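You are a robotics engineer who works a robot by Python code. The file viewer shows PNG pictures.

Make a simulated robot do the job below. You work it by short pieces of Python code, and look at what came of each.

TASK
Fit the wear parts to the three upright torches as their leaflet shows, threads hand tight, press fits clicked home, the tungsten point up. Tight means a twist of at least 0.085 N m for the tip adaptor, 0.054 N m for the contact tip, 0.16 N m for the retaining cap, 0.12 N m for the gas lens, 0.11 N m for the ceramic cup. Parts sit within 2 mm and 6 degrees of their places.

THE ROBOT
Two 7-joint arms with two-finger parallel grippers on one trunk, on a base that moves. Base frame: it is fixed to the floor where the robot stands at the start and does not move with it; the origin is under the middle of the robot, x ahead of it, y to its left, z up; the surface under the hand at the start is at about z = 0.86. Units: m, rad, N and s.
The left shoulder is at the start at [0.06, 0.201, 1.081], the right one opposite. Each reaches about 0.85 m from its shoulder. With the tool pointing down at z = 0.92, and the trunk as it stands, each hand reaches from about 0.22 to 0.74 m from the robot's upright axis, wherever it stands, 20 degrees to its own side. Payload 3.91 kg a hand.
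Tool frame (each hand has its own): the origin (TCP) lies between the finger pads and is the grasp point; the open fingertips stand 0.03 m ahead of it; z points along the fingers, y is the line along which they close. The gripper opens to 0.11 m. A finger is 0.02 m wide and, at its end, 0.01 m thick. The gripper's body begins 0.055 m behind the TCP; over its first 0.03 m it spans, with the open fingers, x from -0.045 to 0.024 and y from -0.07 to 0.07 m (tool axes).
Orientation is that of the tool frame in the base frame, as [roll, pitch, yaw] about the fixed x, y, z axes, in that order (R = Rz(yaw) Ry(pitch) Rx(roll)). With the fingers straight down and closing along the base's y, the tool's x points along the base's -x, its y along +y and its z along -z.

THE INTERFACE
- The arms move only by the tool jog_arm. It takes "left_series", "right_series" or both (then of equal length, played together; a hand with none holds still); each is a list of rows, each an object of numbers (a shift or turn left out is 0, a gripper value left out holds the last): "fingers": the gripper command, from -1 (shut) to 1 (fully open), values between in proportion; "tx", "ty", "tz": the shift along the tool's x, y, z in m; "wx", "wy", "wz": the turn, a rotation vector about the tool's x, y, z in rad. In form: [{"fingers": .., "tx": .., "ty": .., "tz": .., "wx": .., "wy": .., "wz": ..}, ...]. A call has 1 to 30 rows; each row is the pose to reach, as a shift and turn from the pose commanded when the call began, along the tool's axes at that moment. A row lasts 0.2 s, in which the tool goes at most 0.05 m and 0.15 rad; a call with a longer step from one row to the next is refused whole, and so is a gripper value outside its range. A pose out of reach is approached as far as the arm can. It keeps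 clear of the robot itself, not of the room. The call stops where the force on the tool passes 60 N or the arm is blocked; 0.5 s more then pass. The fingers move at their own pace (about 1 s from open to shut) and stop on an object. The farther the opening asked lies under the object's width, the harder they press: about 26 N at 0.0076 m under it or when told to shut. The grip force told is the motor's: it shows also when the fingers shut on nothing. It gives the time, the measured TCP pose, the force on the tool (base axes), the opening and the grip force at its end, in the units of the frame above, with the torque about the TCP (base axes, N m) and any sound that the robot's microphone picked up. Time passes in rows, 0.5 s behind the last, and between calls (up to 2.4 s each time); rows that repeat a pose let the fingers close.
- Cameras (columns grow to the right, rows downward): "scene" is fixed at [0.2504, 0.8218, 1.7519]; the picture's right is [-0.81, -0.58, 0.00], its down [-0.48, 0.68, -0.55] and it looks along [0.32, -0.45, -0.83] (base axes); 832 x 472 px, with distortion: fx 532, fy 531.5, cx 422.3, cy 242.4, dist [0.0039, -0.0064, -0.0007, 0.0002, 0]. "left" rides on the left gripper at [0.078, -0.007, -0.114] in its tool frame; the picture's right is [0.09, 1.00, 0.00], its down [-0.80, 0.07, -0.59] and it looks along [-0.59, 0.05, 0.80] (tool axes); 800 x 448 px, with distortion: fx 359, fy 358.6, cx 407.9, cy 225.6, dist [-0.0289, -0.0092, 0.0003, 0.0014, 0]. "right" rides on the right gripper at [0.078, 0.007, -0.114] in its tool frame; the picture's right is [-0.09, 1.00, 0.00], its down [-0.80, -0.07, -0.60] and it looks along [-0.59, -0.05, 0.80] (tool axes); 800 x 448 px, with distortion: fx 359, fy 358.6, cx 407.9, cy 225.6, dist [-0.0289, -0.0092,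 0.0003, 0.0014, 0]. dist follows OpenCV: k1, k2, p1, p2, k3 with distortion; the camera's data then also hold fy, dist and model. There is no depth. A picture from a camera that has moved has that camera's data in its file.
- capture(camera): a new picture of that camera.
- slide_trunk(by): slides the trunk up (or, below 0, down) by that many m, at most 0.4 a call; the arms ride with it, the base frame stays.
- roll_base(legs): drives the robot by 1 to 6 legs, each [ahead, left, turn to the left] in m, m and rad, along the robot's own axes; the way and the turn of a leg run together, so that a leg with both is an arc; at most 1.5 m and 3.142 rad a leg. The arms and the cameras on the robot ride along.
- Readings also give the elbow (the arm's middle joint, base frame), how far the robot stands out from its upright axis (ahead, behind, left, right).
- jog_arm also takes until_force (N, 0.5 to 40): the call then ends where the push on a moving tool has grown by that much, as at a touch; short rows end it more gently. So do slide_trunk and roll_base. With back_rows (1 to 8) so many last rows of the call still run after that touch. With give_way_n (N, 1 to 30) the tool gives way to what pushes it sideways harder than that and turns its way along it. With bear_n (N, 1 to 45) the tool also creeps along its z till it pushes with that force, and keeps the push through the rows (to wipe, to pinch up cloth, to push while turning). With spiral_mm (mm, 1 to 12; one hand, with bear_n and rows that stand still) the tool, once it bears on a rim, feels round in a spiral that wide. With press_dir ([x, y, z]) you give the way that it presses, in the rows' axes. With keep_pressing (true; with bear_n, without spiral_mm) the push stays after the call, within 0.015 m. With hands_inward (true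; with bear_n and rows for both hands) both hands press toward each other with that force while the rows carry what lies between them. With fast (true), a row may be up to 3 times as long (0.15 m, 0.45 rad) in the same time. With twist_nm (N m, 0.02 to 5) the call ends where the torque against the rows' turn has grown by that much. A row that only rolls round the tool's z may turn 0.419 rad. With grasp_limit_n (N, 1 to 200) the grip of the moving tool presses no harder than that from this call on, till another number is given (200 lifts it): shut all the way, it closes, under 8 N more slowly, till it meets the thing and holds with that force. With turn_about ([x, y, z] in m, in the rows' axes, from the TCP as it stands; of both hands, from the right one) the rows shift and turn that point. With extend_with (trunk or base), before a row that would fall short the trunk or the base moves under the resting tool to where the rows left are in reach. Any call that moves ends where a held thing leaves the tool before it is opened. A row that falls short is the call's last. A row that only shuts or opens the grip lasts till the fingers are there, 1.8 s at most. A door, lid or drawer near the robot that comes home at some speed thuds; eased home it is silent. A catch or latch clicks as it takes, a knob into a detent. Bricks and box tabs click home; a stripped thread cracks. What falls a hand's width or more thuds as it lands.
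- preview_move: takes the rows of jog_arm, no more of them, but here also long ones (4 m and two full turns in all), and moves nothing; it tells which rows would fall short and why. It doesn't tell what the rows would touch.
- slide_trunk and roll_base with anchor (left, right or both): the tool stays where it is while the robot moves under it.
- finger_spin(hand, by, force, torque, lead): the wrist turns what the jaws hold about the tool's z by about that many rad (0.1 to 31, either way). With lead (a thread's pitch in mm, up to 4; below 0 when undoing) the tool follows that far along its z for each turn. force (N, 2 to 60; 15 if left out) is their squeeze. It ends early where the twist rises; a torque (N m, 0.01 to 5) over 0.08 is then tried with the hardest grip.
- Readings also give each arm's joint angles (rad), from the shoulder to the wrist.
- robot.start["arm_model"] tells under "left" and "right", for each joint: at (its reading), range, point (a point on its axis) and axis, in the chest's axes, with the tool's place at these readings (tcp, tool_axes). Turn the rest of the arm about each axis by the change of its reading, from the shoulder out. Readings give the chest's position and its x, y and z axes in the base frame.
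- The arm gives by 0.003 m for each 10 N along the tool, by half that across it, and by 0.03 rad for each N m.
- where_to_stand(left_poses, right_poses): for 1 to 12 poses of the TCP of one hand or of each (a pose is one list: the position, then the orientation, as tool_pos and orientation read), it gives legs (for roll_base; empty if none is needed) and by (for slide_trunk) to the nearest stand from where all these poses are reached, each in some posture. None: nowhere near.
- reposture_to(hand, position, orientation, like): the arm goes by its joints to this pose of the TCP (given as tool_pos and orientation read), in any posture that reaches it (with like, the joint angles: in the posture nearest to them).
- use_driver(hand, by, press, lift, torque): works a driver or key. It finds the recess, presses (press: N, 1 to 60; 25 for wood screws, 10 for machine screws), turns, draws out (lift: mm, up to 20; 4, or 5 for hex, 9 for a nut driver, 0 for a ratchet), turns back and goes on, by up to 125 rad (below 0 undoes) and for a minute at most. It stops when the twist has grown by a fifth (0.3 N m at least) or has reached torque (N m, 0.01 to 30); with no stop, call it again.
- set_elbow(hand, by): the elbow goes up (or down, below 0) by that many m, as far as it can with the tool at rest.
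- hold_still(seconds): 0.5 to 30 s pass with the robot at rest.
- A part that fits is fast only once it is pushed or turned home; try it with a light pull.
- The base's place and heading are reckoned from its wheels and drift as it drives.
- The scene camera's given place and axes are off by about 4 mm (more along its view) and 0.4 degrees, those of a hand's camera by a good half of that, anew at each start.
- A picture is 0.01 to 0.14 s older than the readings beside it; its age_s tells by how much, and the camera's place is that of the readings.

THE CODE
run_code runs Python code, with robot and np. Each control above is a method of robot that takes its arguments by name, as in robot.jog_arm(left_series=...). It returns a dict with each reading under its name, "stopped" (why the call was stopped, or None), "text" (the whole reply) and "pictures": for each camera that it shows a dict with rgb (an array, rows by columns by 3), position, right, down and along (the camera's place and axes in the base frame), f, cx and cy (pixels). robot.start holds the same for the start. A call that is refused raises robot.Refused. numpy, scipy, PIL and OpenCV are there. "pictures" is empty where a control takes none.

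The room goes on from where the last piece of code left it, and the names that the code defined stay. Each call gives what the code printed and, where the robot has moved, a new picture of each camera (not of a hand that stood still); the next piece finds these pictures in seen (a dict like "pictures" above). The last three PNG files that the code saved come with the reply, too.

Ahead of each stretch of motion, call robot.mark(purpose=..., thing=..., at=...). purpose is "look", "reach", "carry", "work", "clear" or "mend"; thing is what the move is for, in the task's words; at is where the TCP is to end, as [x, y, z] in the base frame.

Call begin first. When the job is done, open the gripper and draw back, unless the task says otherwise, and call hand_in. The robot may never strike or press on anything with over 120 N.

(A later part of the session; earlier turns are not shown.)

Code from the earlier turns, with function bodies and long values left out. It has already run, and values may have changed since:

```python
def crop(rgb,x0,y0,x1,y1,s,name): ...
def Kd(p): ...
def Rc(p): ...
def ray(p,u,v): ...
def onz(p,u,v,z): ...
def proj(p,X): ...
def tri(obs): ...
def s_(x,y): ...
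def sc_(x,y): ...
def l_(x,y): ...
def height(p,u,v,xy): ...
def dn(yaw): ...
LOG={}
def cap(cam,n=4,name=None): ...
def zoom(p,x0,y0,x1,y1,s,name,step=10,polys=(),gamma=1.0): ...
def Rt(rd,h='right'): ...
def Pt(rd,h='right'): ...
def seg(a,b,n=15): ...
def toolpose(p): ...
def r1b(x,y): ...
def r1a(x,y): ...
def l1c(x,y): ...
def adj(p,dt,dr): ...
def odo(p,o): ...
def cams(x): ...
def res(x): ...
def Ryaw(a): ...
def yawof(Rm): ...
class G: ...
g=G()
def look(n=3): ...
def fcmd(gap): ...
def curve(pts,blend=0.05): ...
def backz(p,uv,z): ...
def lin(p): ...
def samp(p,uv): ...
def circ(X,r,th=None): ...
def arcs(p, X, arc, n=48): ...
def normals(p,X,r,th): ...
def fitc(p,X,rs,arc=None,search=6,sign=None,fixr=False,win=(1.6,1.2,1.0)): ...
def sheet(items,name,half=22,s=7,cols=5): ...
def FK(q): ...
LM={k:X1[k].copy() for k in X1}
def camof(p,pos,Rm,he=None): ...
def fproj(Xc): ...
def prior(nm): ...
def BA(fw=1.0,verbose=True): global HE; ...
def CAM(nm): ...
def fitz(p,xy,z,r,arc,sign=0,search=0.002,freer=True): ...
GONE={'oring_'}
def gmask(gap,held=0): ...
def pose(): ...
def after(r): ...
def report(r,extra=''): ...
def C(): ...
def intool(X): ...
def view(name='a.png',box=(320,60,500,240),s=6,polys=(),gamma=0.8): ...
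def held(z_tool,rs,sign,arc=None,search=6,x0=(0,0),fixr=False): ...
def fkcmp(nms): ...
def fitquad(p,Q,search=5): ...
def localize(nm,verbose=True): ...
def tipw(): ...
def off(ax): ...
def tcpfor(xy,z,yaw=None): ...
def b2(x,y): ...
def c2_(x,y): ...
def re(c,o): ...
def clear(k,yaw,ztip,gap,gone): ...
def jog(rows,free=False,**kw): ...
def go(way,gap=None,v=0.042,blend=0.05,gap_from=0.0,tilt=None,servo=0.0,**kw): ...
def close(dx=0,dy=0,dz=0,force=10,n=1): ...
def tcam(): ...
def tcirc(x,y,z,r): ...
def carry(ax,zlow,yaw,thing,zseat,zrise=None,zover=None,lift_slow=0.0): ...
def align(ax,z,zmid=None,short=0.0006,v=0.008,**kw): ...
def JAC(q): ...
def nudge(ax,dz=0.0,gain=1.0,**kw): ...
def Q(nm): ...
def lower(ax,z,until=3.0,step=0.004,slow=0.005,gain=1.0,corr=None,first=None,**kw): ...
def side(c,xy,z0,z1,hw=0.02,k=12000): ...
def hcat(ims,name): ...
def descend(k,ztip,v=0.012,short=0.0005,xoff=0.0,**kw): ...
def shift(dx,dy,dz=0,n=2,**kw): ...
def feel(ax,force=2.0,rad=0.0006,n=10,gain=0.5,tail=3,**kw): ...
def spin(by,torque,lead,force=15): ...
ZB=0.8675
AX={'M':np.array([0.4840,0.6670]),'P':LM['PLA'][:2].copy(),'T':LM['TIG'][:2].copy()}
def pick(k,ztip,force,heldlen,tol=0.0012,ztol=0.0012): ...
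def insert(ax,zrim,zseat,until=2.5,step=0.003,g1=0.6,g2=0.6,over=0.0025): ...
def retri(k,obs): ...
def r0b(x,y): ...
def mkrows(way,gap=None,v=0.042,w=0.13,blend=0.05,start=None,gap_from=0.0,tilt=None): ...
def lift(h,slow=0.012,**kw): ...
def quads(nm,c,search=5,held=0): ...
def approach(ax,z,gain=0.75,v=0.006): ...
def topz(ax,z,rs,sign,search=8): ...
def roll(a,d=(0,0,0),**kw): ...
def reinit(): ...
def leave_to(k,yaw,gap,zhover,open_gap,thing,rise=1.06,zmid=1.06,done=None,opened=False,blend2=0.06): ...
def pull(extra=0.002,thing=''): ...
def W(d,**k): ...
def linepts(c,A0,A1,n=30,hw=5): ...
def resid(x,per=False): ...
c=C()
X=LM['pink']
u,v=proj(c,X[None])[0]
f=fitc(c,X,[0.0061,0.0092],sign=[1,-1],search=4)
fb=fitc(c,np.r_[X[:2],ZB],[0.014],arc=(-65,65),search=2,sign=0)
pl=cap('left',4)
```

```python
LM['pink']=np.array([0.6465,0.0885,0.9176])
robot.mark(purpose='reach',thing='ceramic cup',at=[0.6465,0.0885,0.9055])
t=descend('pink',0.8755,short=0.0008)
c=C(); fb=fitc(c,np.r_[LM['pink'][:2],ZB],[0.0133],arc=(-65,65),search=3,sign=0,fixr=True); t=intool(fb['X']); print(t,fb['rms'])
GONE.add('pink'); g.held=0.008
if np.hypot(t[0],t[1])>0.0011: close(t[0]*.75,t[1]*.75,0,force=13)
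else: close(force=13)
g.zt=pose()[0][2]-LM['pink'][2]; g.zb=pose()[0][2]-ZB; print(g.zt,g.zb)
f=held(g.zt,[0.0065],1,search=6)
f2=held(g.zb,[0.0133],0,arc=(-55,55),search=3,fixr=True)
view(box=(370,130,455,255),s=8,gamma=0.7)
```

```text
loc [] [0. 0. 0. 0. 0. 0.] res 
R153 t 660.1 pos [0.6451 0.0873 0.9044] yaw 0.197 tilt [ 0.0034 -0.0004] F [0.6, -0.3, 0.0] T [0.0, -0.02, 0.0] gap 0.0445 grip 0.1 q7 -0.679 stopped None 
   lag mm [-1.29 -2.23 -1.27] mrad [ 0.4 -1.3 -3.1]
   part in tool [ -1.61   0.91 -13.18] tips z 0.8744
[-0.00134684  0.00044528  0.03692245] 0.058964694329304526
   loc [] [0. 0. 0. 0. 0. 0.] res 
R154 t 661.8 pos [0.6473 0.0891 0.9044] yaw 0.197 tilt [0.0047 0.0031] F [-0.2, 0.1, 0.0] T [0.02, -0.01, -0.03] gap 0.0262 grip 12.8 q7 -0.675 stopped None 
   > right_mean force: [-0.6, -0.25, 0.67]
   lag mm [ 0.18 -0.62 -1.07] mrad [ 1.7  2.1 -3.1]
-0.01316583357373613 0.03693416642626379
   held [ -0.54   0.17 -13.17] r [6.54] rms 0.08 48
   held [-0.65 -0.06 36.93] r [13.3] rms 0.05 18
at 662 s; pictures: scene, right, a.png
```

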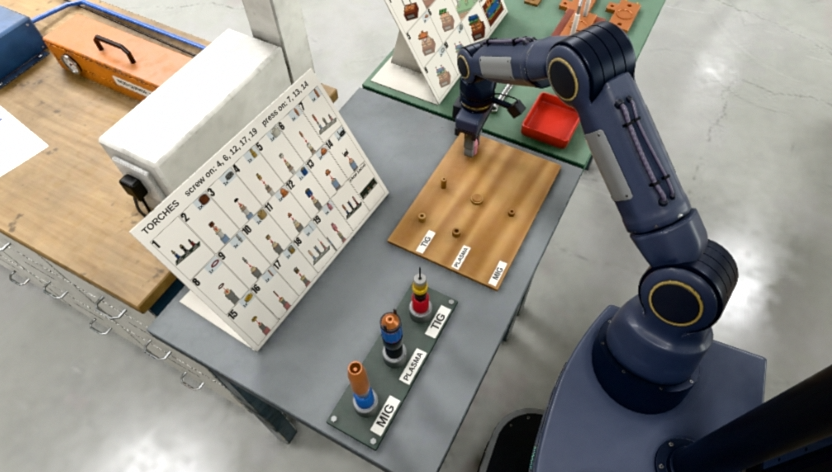

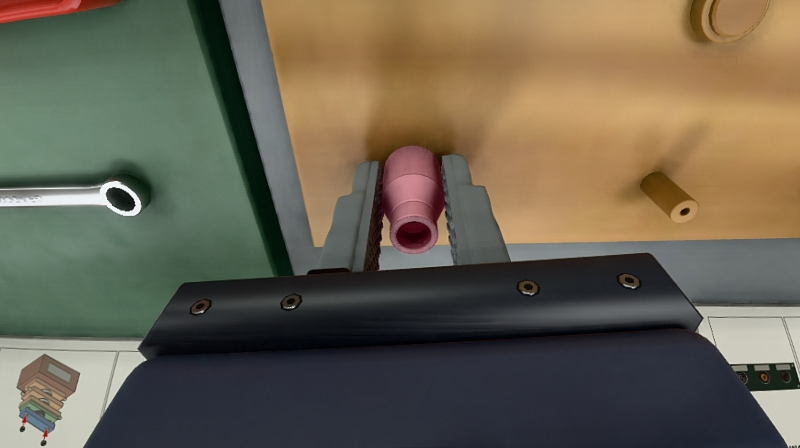

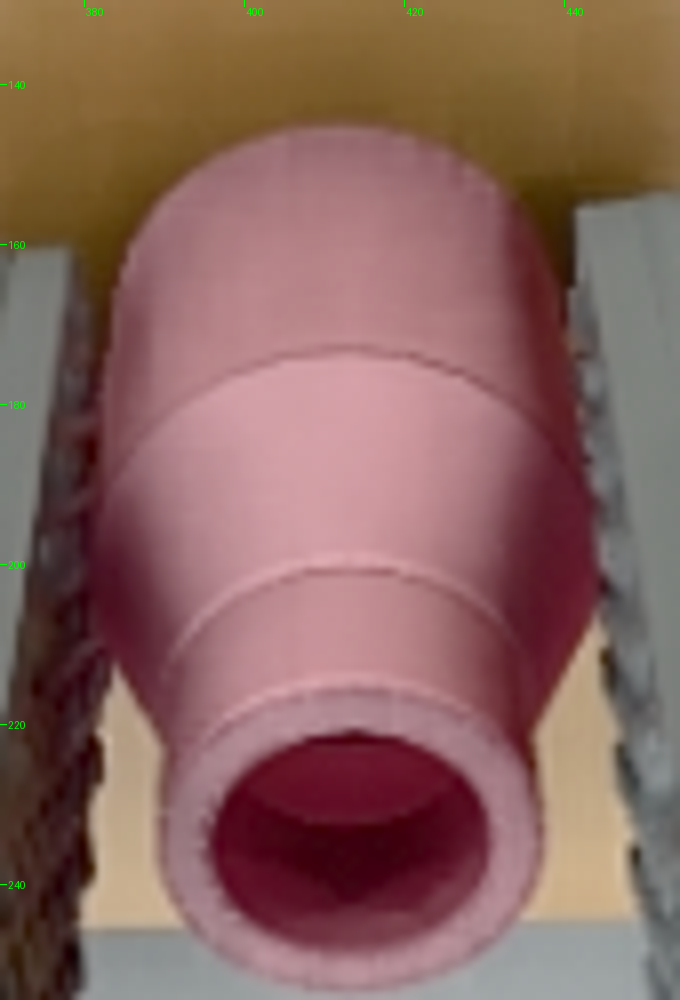

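```python
g.tip=np.array([-0.00063,-0.00003,0.0369])
g.cp=g.cp+0.6*(pose()[0]-g.cp)
carry('T',1.009,0.45,'ceramic cup',0.9722,zrise=1.07,zover=1.125)
f=held(g.zt,[0.0065],1,search=6)
view(box=(370,100,455,255),s=6,gamma=0.7,polys=[proj(C(),circ(np.r_[AX['T'],0.9722],0.0129))])
```

```text
loc ['lT0', 'lP0', 'lM0', 'bP0', 'bT0'] [-0.5 -0.1 -0.  -1.4  0.6  0.5] res 1.7
R155 t 665.7 pos [0.5094 0.4795 1.0445] yaw 0.446 tilt [ 0.003  -0.0019] F [0.2, -0.3, -1.2] T [0.03, 0.0, 0.02] gap 0.0262 grip 12.7 q7 0.162 stopped None 
   lag mm [ 2.01  1.31 -1.35] mrad [-0.  -2.9 -3.9]
   err mm [ 2.01  1.31 -1.35] rows 17
   lower end z 1.0077 off mm [2.08 1.42]
   held [ -0.54   0.13 -13.17] r [6.56] rms 0.07 47
at 666 s; pictures: scene, right, a.png
```

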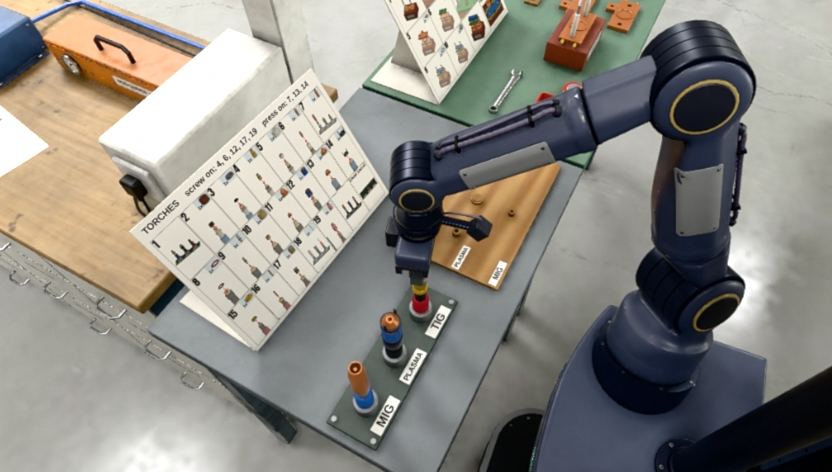

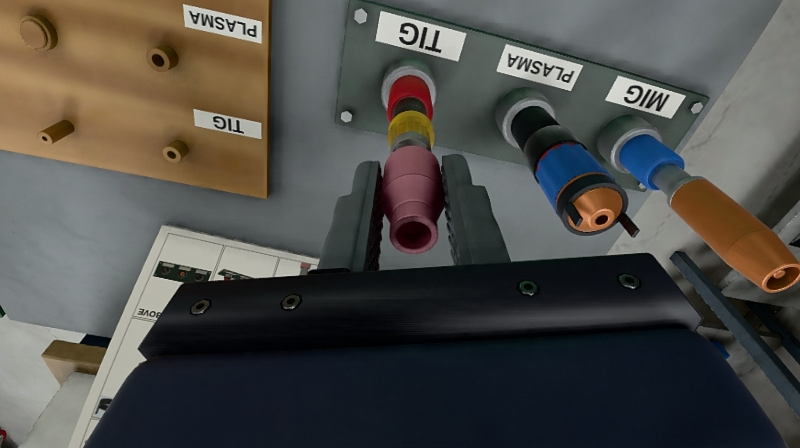

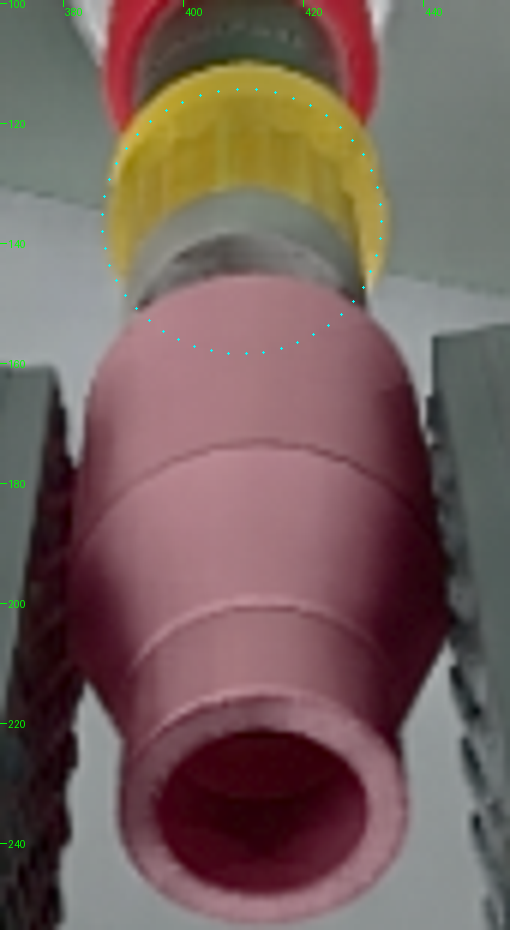

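```python
approach('T',0.9995,gain=0.6)
```

```text
loc ['lT0', 'lP0', 'lM0', 'bP0', 'bT0'] [ 0.2  0.1  0.2 -0.8 -0.6  0.7] res 1.9
R156 t 666.7 pos [0.507  0.4783 1.0372] yaw 0.446 tilt [ 0.0029 -0.0028] F [0.0, -0.9, -1.0] T [-0.01, 0.01, 0.0] gap 0.0262 grip 12.6 q7 0.162 stopped None 
   lag mm [ 0.56  0.71 -0.32] mrad [-0.1 -3.8 -3.6]
   lower end z 1.0003 off mm [-0.28  0.16]
at 667 s; pictures: scene, right
```

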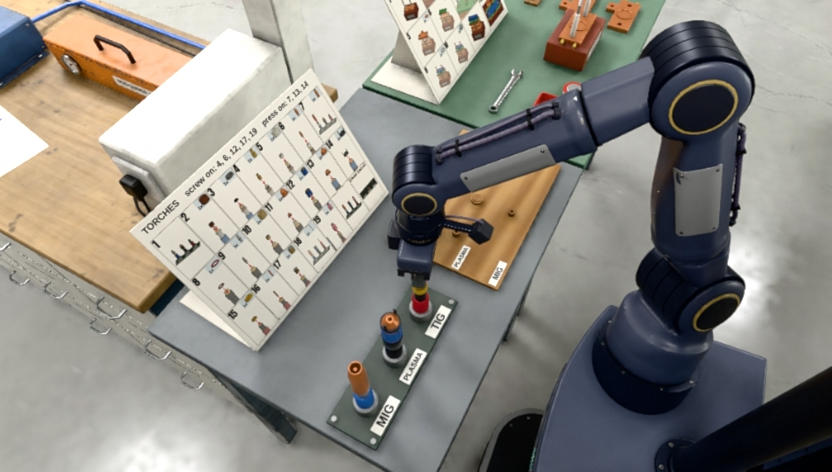

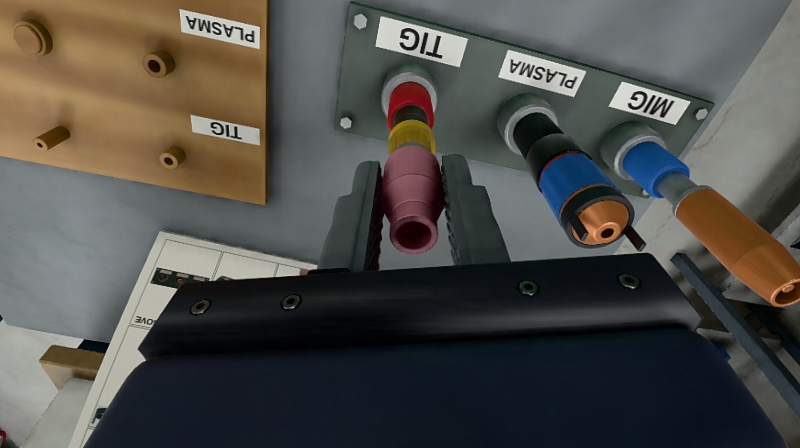

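```python
lower('T',0.9715,until=3.5,step=0.0025,slow=0.009,gain=0.5)
f=held(g.zt,[0.0065],1,search=6)
view(box=(370,100,455,255),s=6,gamma=0.7,polys=[proj(C(),circ(np.r_[AX['T'],0.9722],0.0129))])
```

```text
loc ['lT0', 'lP0', 'lM0', 'bP0', 'bT0'] [ 0.2 -0.2  0.3 -0.9 -0.5  0.5] res 2.1
R157 t 670.0 pos [0.507  0.4782 1.0137] yaw 0.446 tilt [ 0.0026 -0.0031] F [0.5, 0.5, -0.6] T [0.03, 0.05, -0.03] gap 0.0262 grip 12.2 q7 0.159 stopped stopped in row 14 (right hand): the force on the tool changed by as much as was asked; the commanded pose now lies on the row's line, as far along as the tool got 
   > stopped in row 14 (right hand): the force on the tool changed by as much as was asked; the commanded pose now lies on the row's line, as far along as the tool got
   lag mm [0.37 0.72 0.  ] mrad [-0.4 -4.1 -3.8]
   corr [ 0.14 -0.08] got [ -0.05  -0.08 -23.5 ]
   lower end z 0.9768 off mm [-0.33  0.08]
   held [ -0.62   0.13 -13.17] r [6.53] rms 0.08 48
at 670 s; pictures: scene, right, a.png
```

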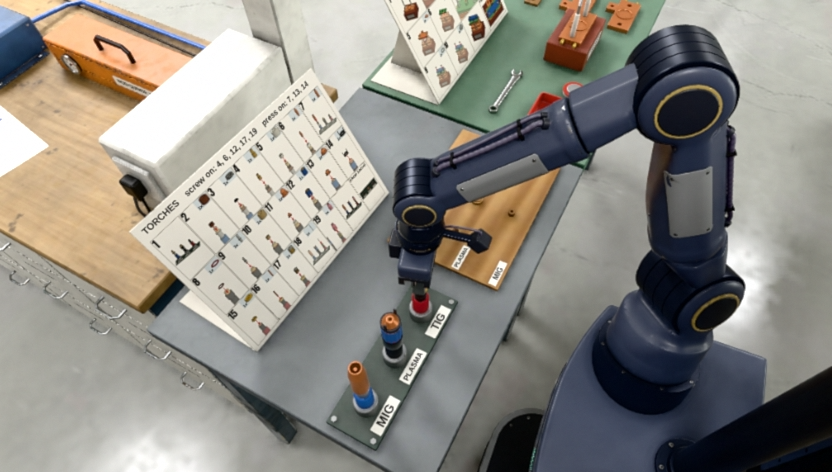

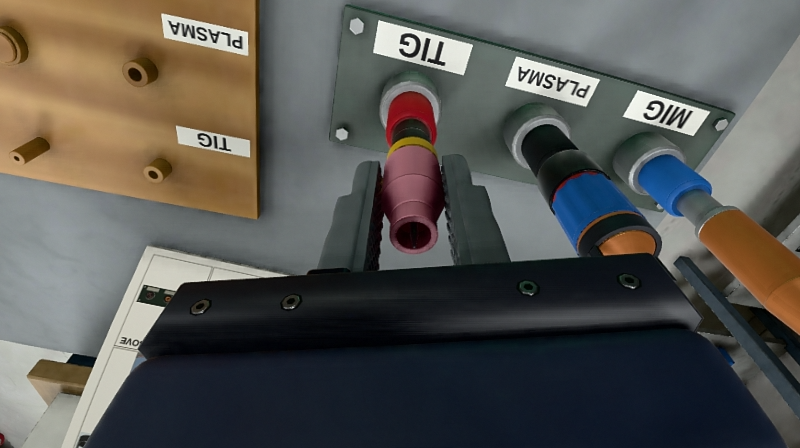

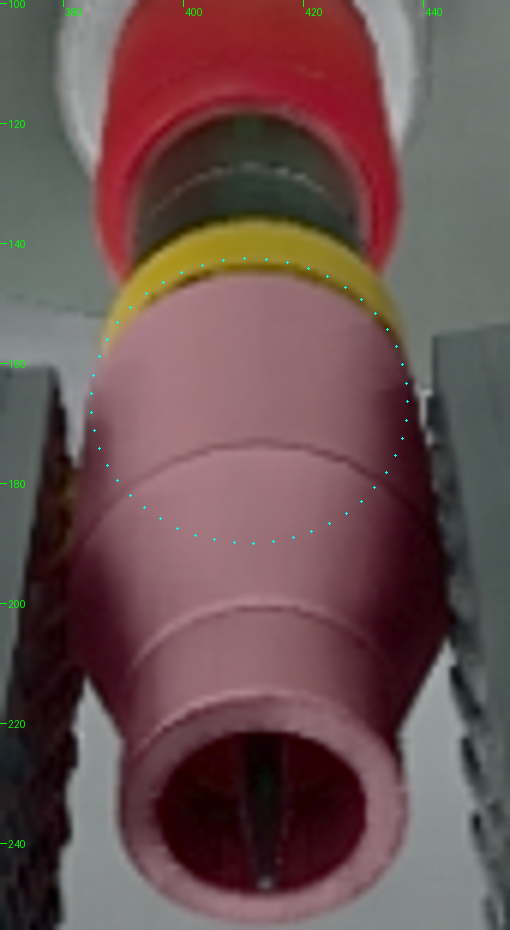

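```python
robot.mark(purpose='work',thing='screw on the ceramic cup',at=[0.5075,0.4785,1.0095])
r=spin(31,0.145,1.25,15)
topz('T',1.0225,[0.0065],[1])
view(box=(370,100,455,265),s=6,gamma=0.7,polys=[proj(C(),circ(np.r_[AX['T'],0.9722],0.0129))])
pl=cap('left',4); zoom(pl,0,125,80,205,11,'c.png',10,gamma=0.65)
```

```text
loc [] [0. 0. 0. 0. 0. 0.] res 
R158 t 737.8 pos [0.5071 0.4789 1.0097] yaw -1.585 tilt [ 0.0047 -0.0075] F [-0.5, 0.5, -0.6] T [0.03, 0.0, -0.01] gap 0.041 grip 0.0 q7 1.892 stopped the twist at the wrist rose to the torque asked for 
   > right_mean force: [-0.27, -0.25, -0.24]
   > fingers rolled: 18.326
   > strokes: 8
   > stopped: the twist at the wrist rose to the torque asked for
   moved [ 0.08  0.7  -3.98]
   top [0.5072 0.4785 1.0222] [6.55] 0.07
at 738 s; pictures: scene, right, a.png, c.png
```

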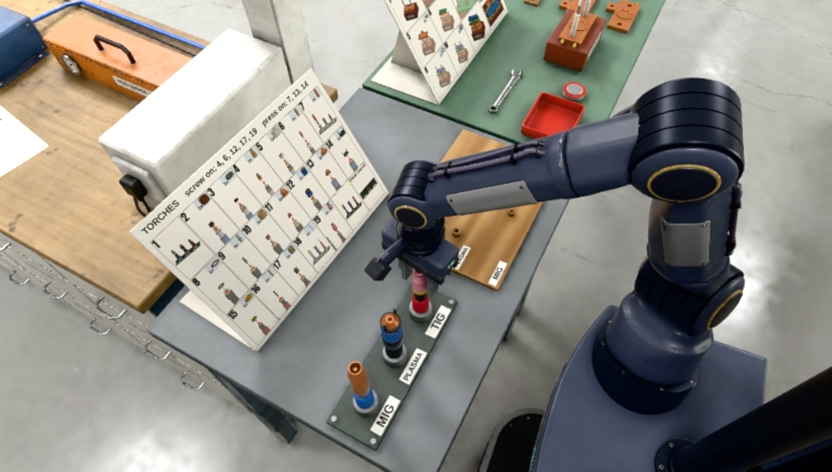

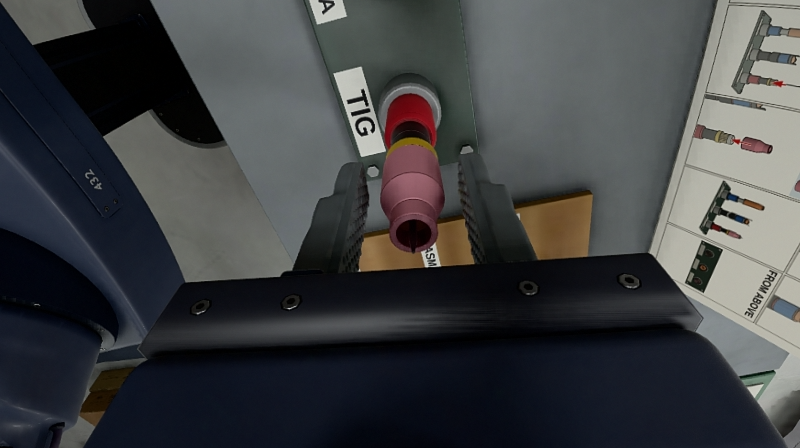

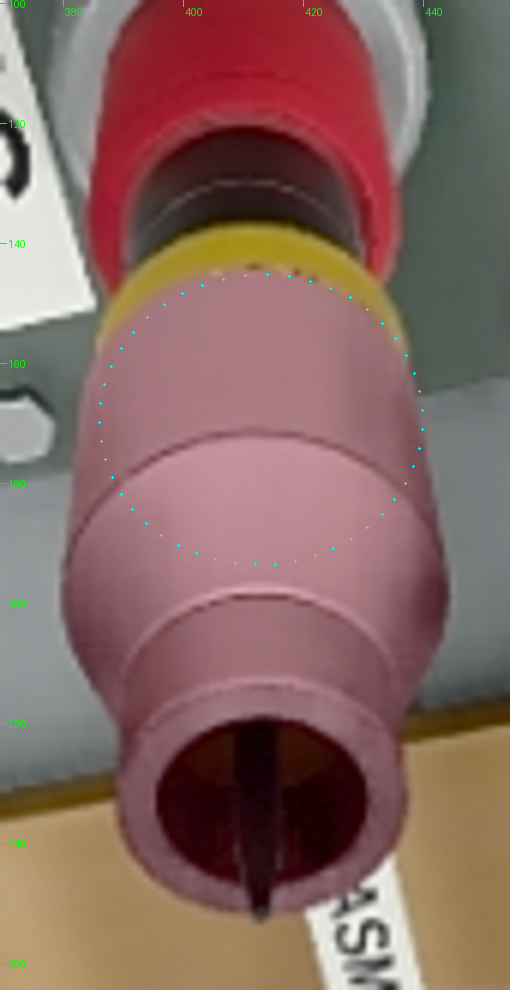

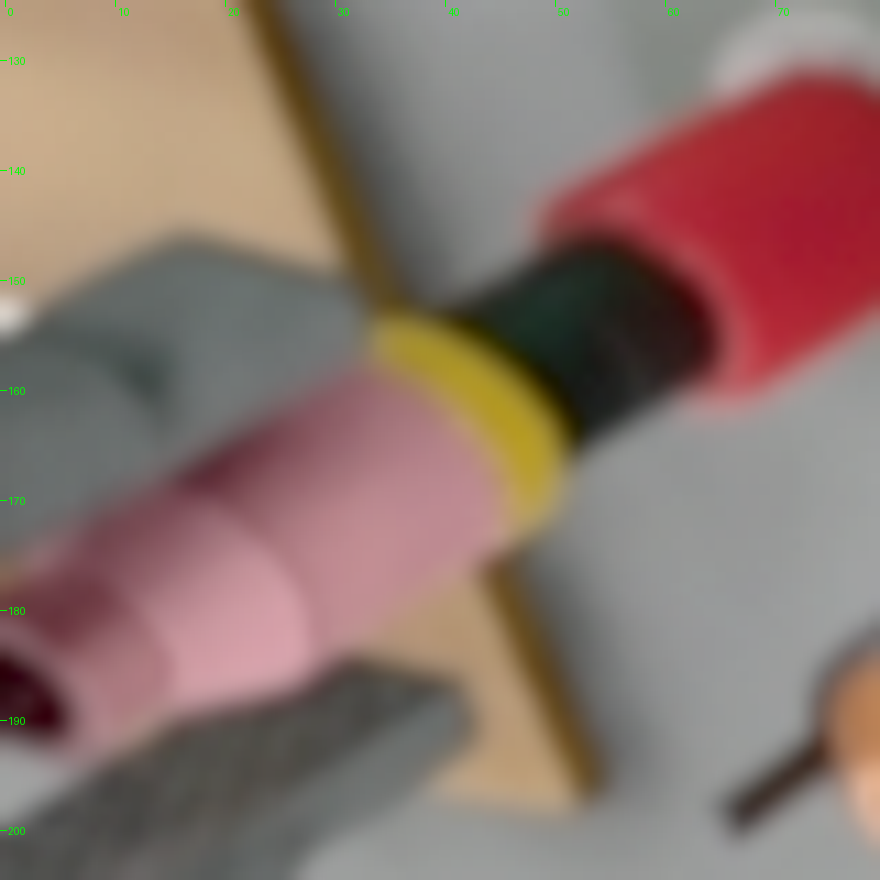

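```python
print('tip z',height(C(),412.7,252.0,np.array([0.5072,0.4785])))
reinit(); p=g.cp.copy(); y0=yawof(g.cR)
robot.mark(purpose='clear',thing='ceramic cup',at=[0.44,0.47,1.18])
go([[p[0],p[1],1.115,y0],[0.44,0.47,1.18,-0.7]],0.11,blend=0.025,gap_from=0.45)
ps=cap('scene',6); zoom(ps,320,250,470,440,5,'a.png',20)
pl=cap('left',4); zoom(pl,0,90,290,270,4,'b.png',20,gamma=.7)
```

```text
tip z [0.50678694 0.47853046 1.03256181]
   loc [] [0. 0. 0. 0. 0. 0.] res 
R159 t 740.4 pos [0.4402 0.4695 1.1801] yaw -0.699 tilt [ 0.0045 -0.0026] F [-0.4, -0.4, 0.4] T [0.0, -0.02, -0.03] gap 0.11 grip 0.0 q7 1.375 stopped None 
   lag mm [ 0.21 -0.47  0.06] mrad [ 1.5 -3.6  1.1]
   err mm [ 0.21 -0.47  0.06] rows 11
at 740 s; pictures: scene, right, a.png, b.png
```

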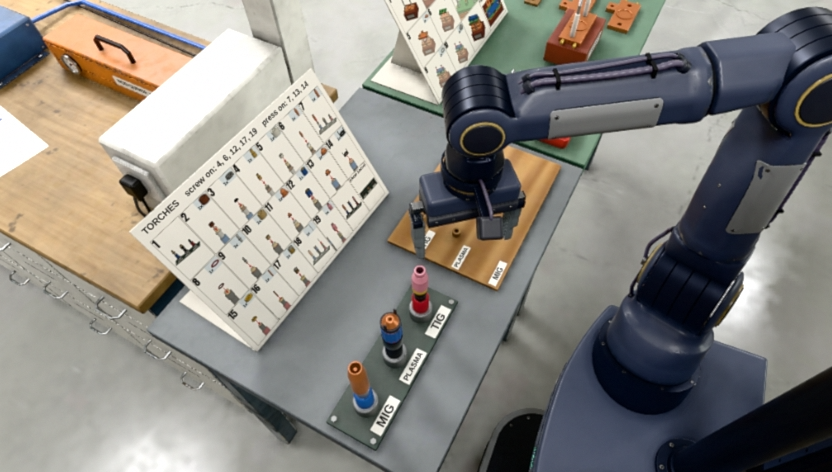

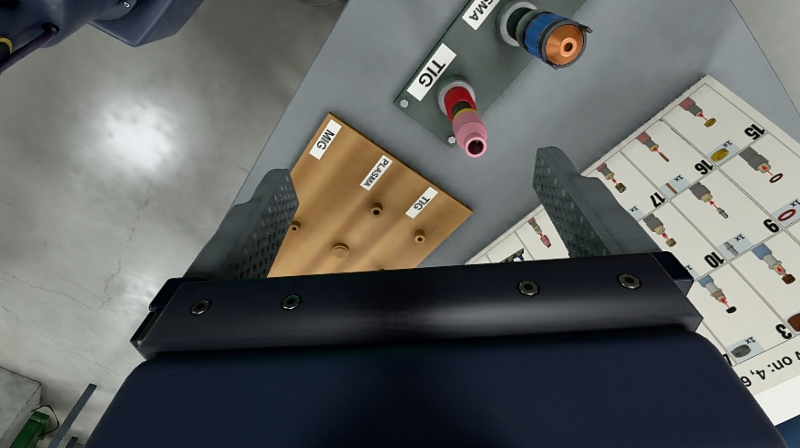

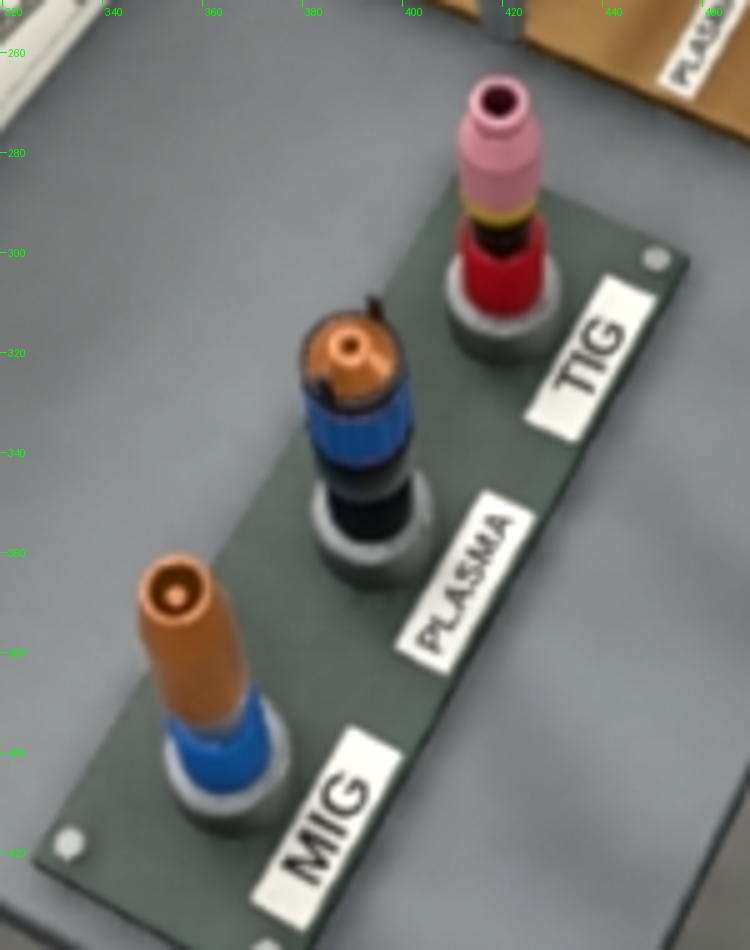

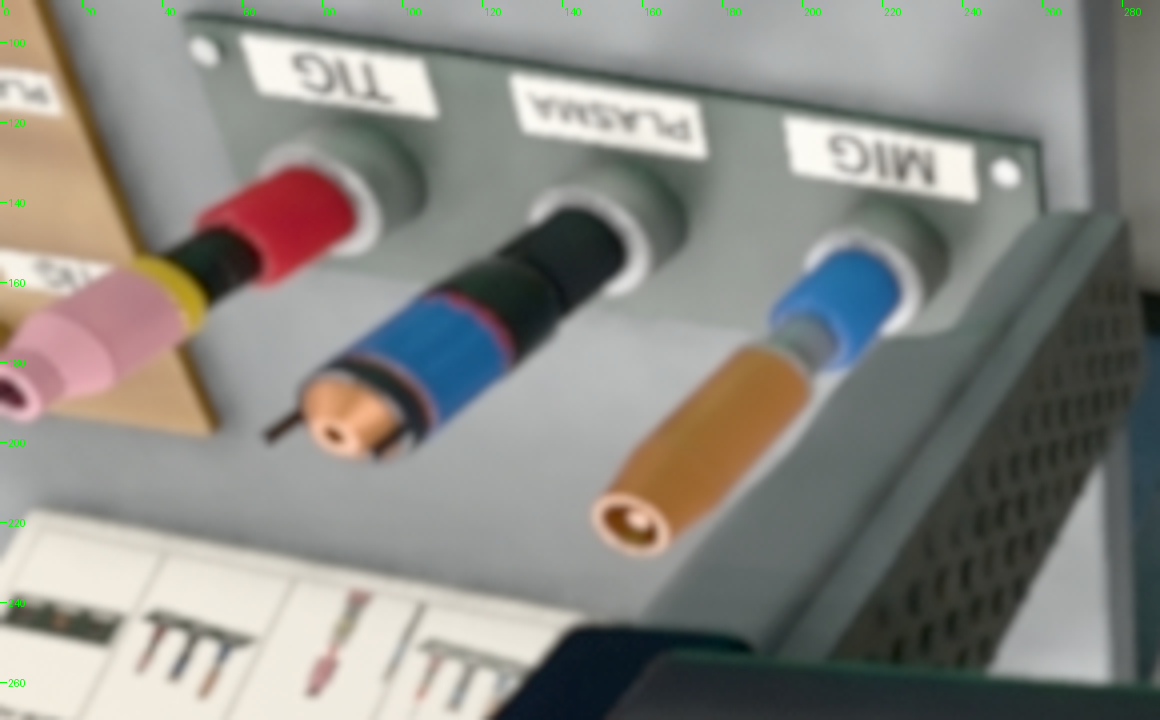

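Request:
hand_in()

```text
Handed in.
```

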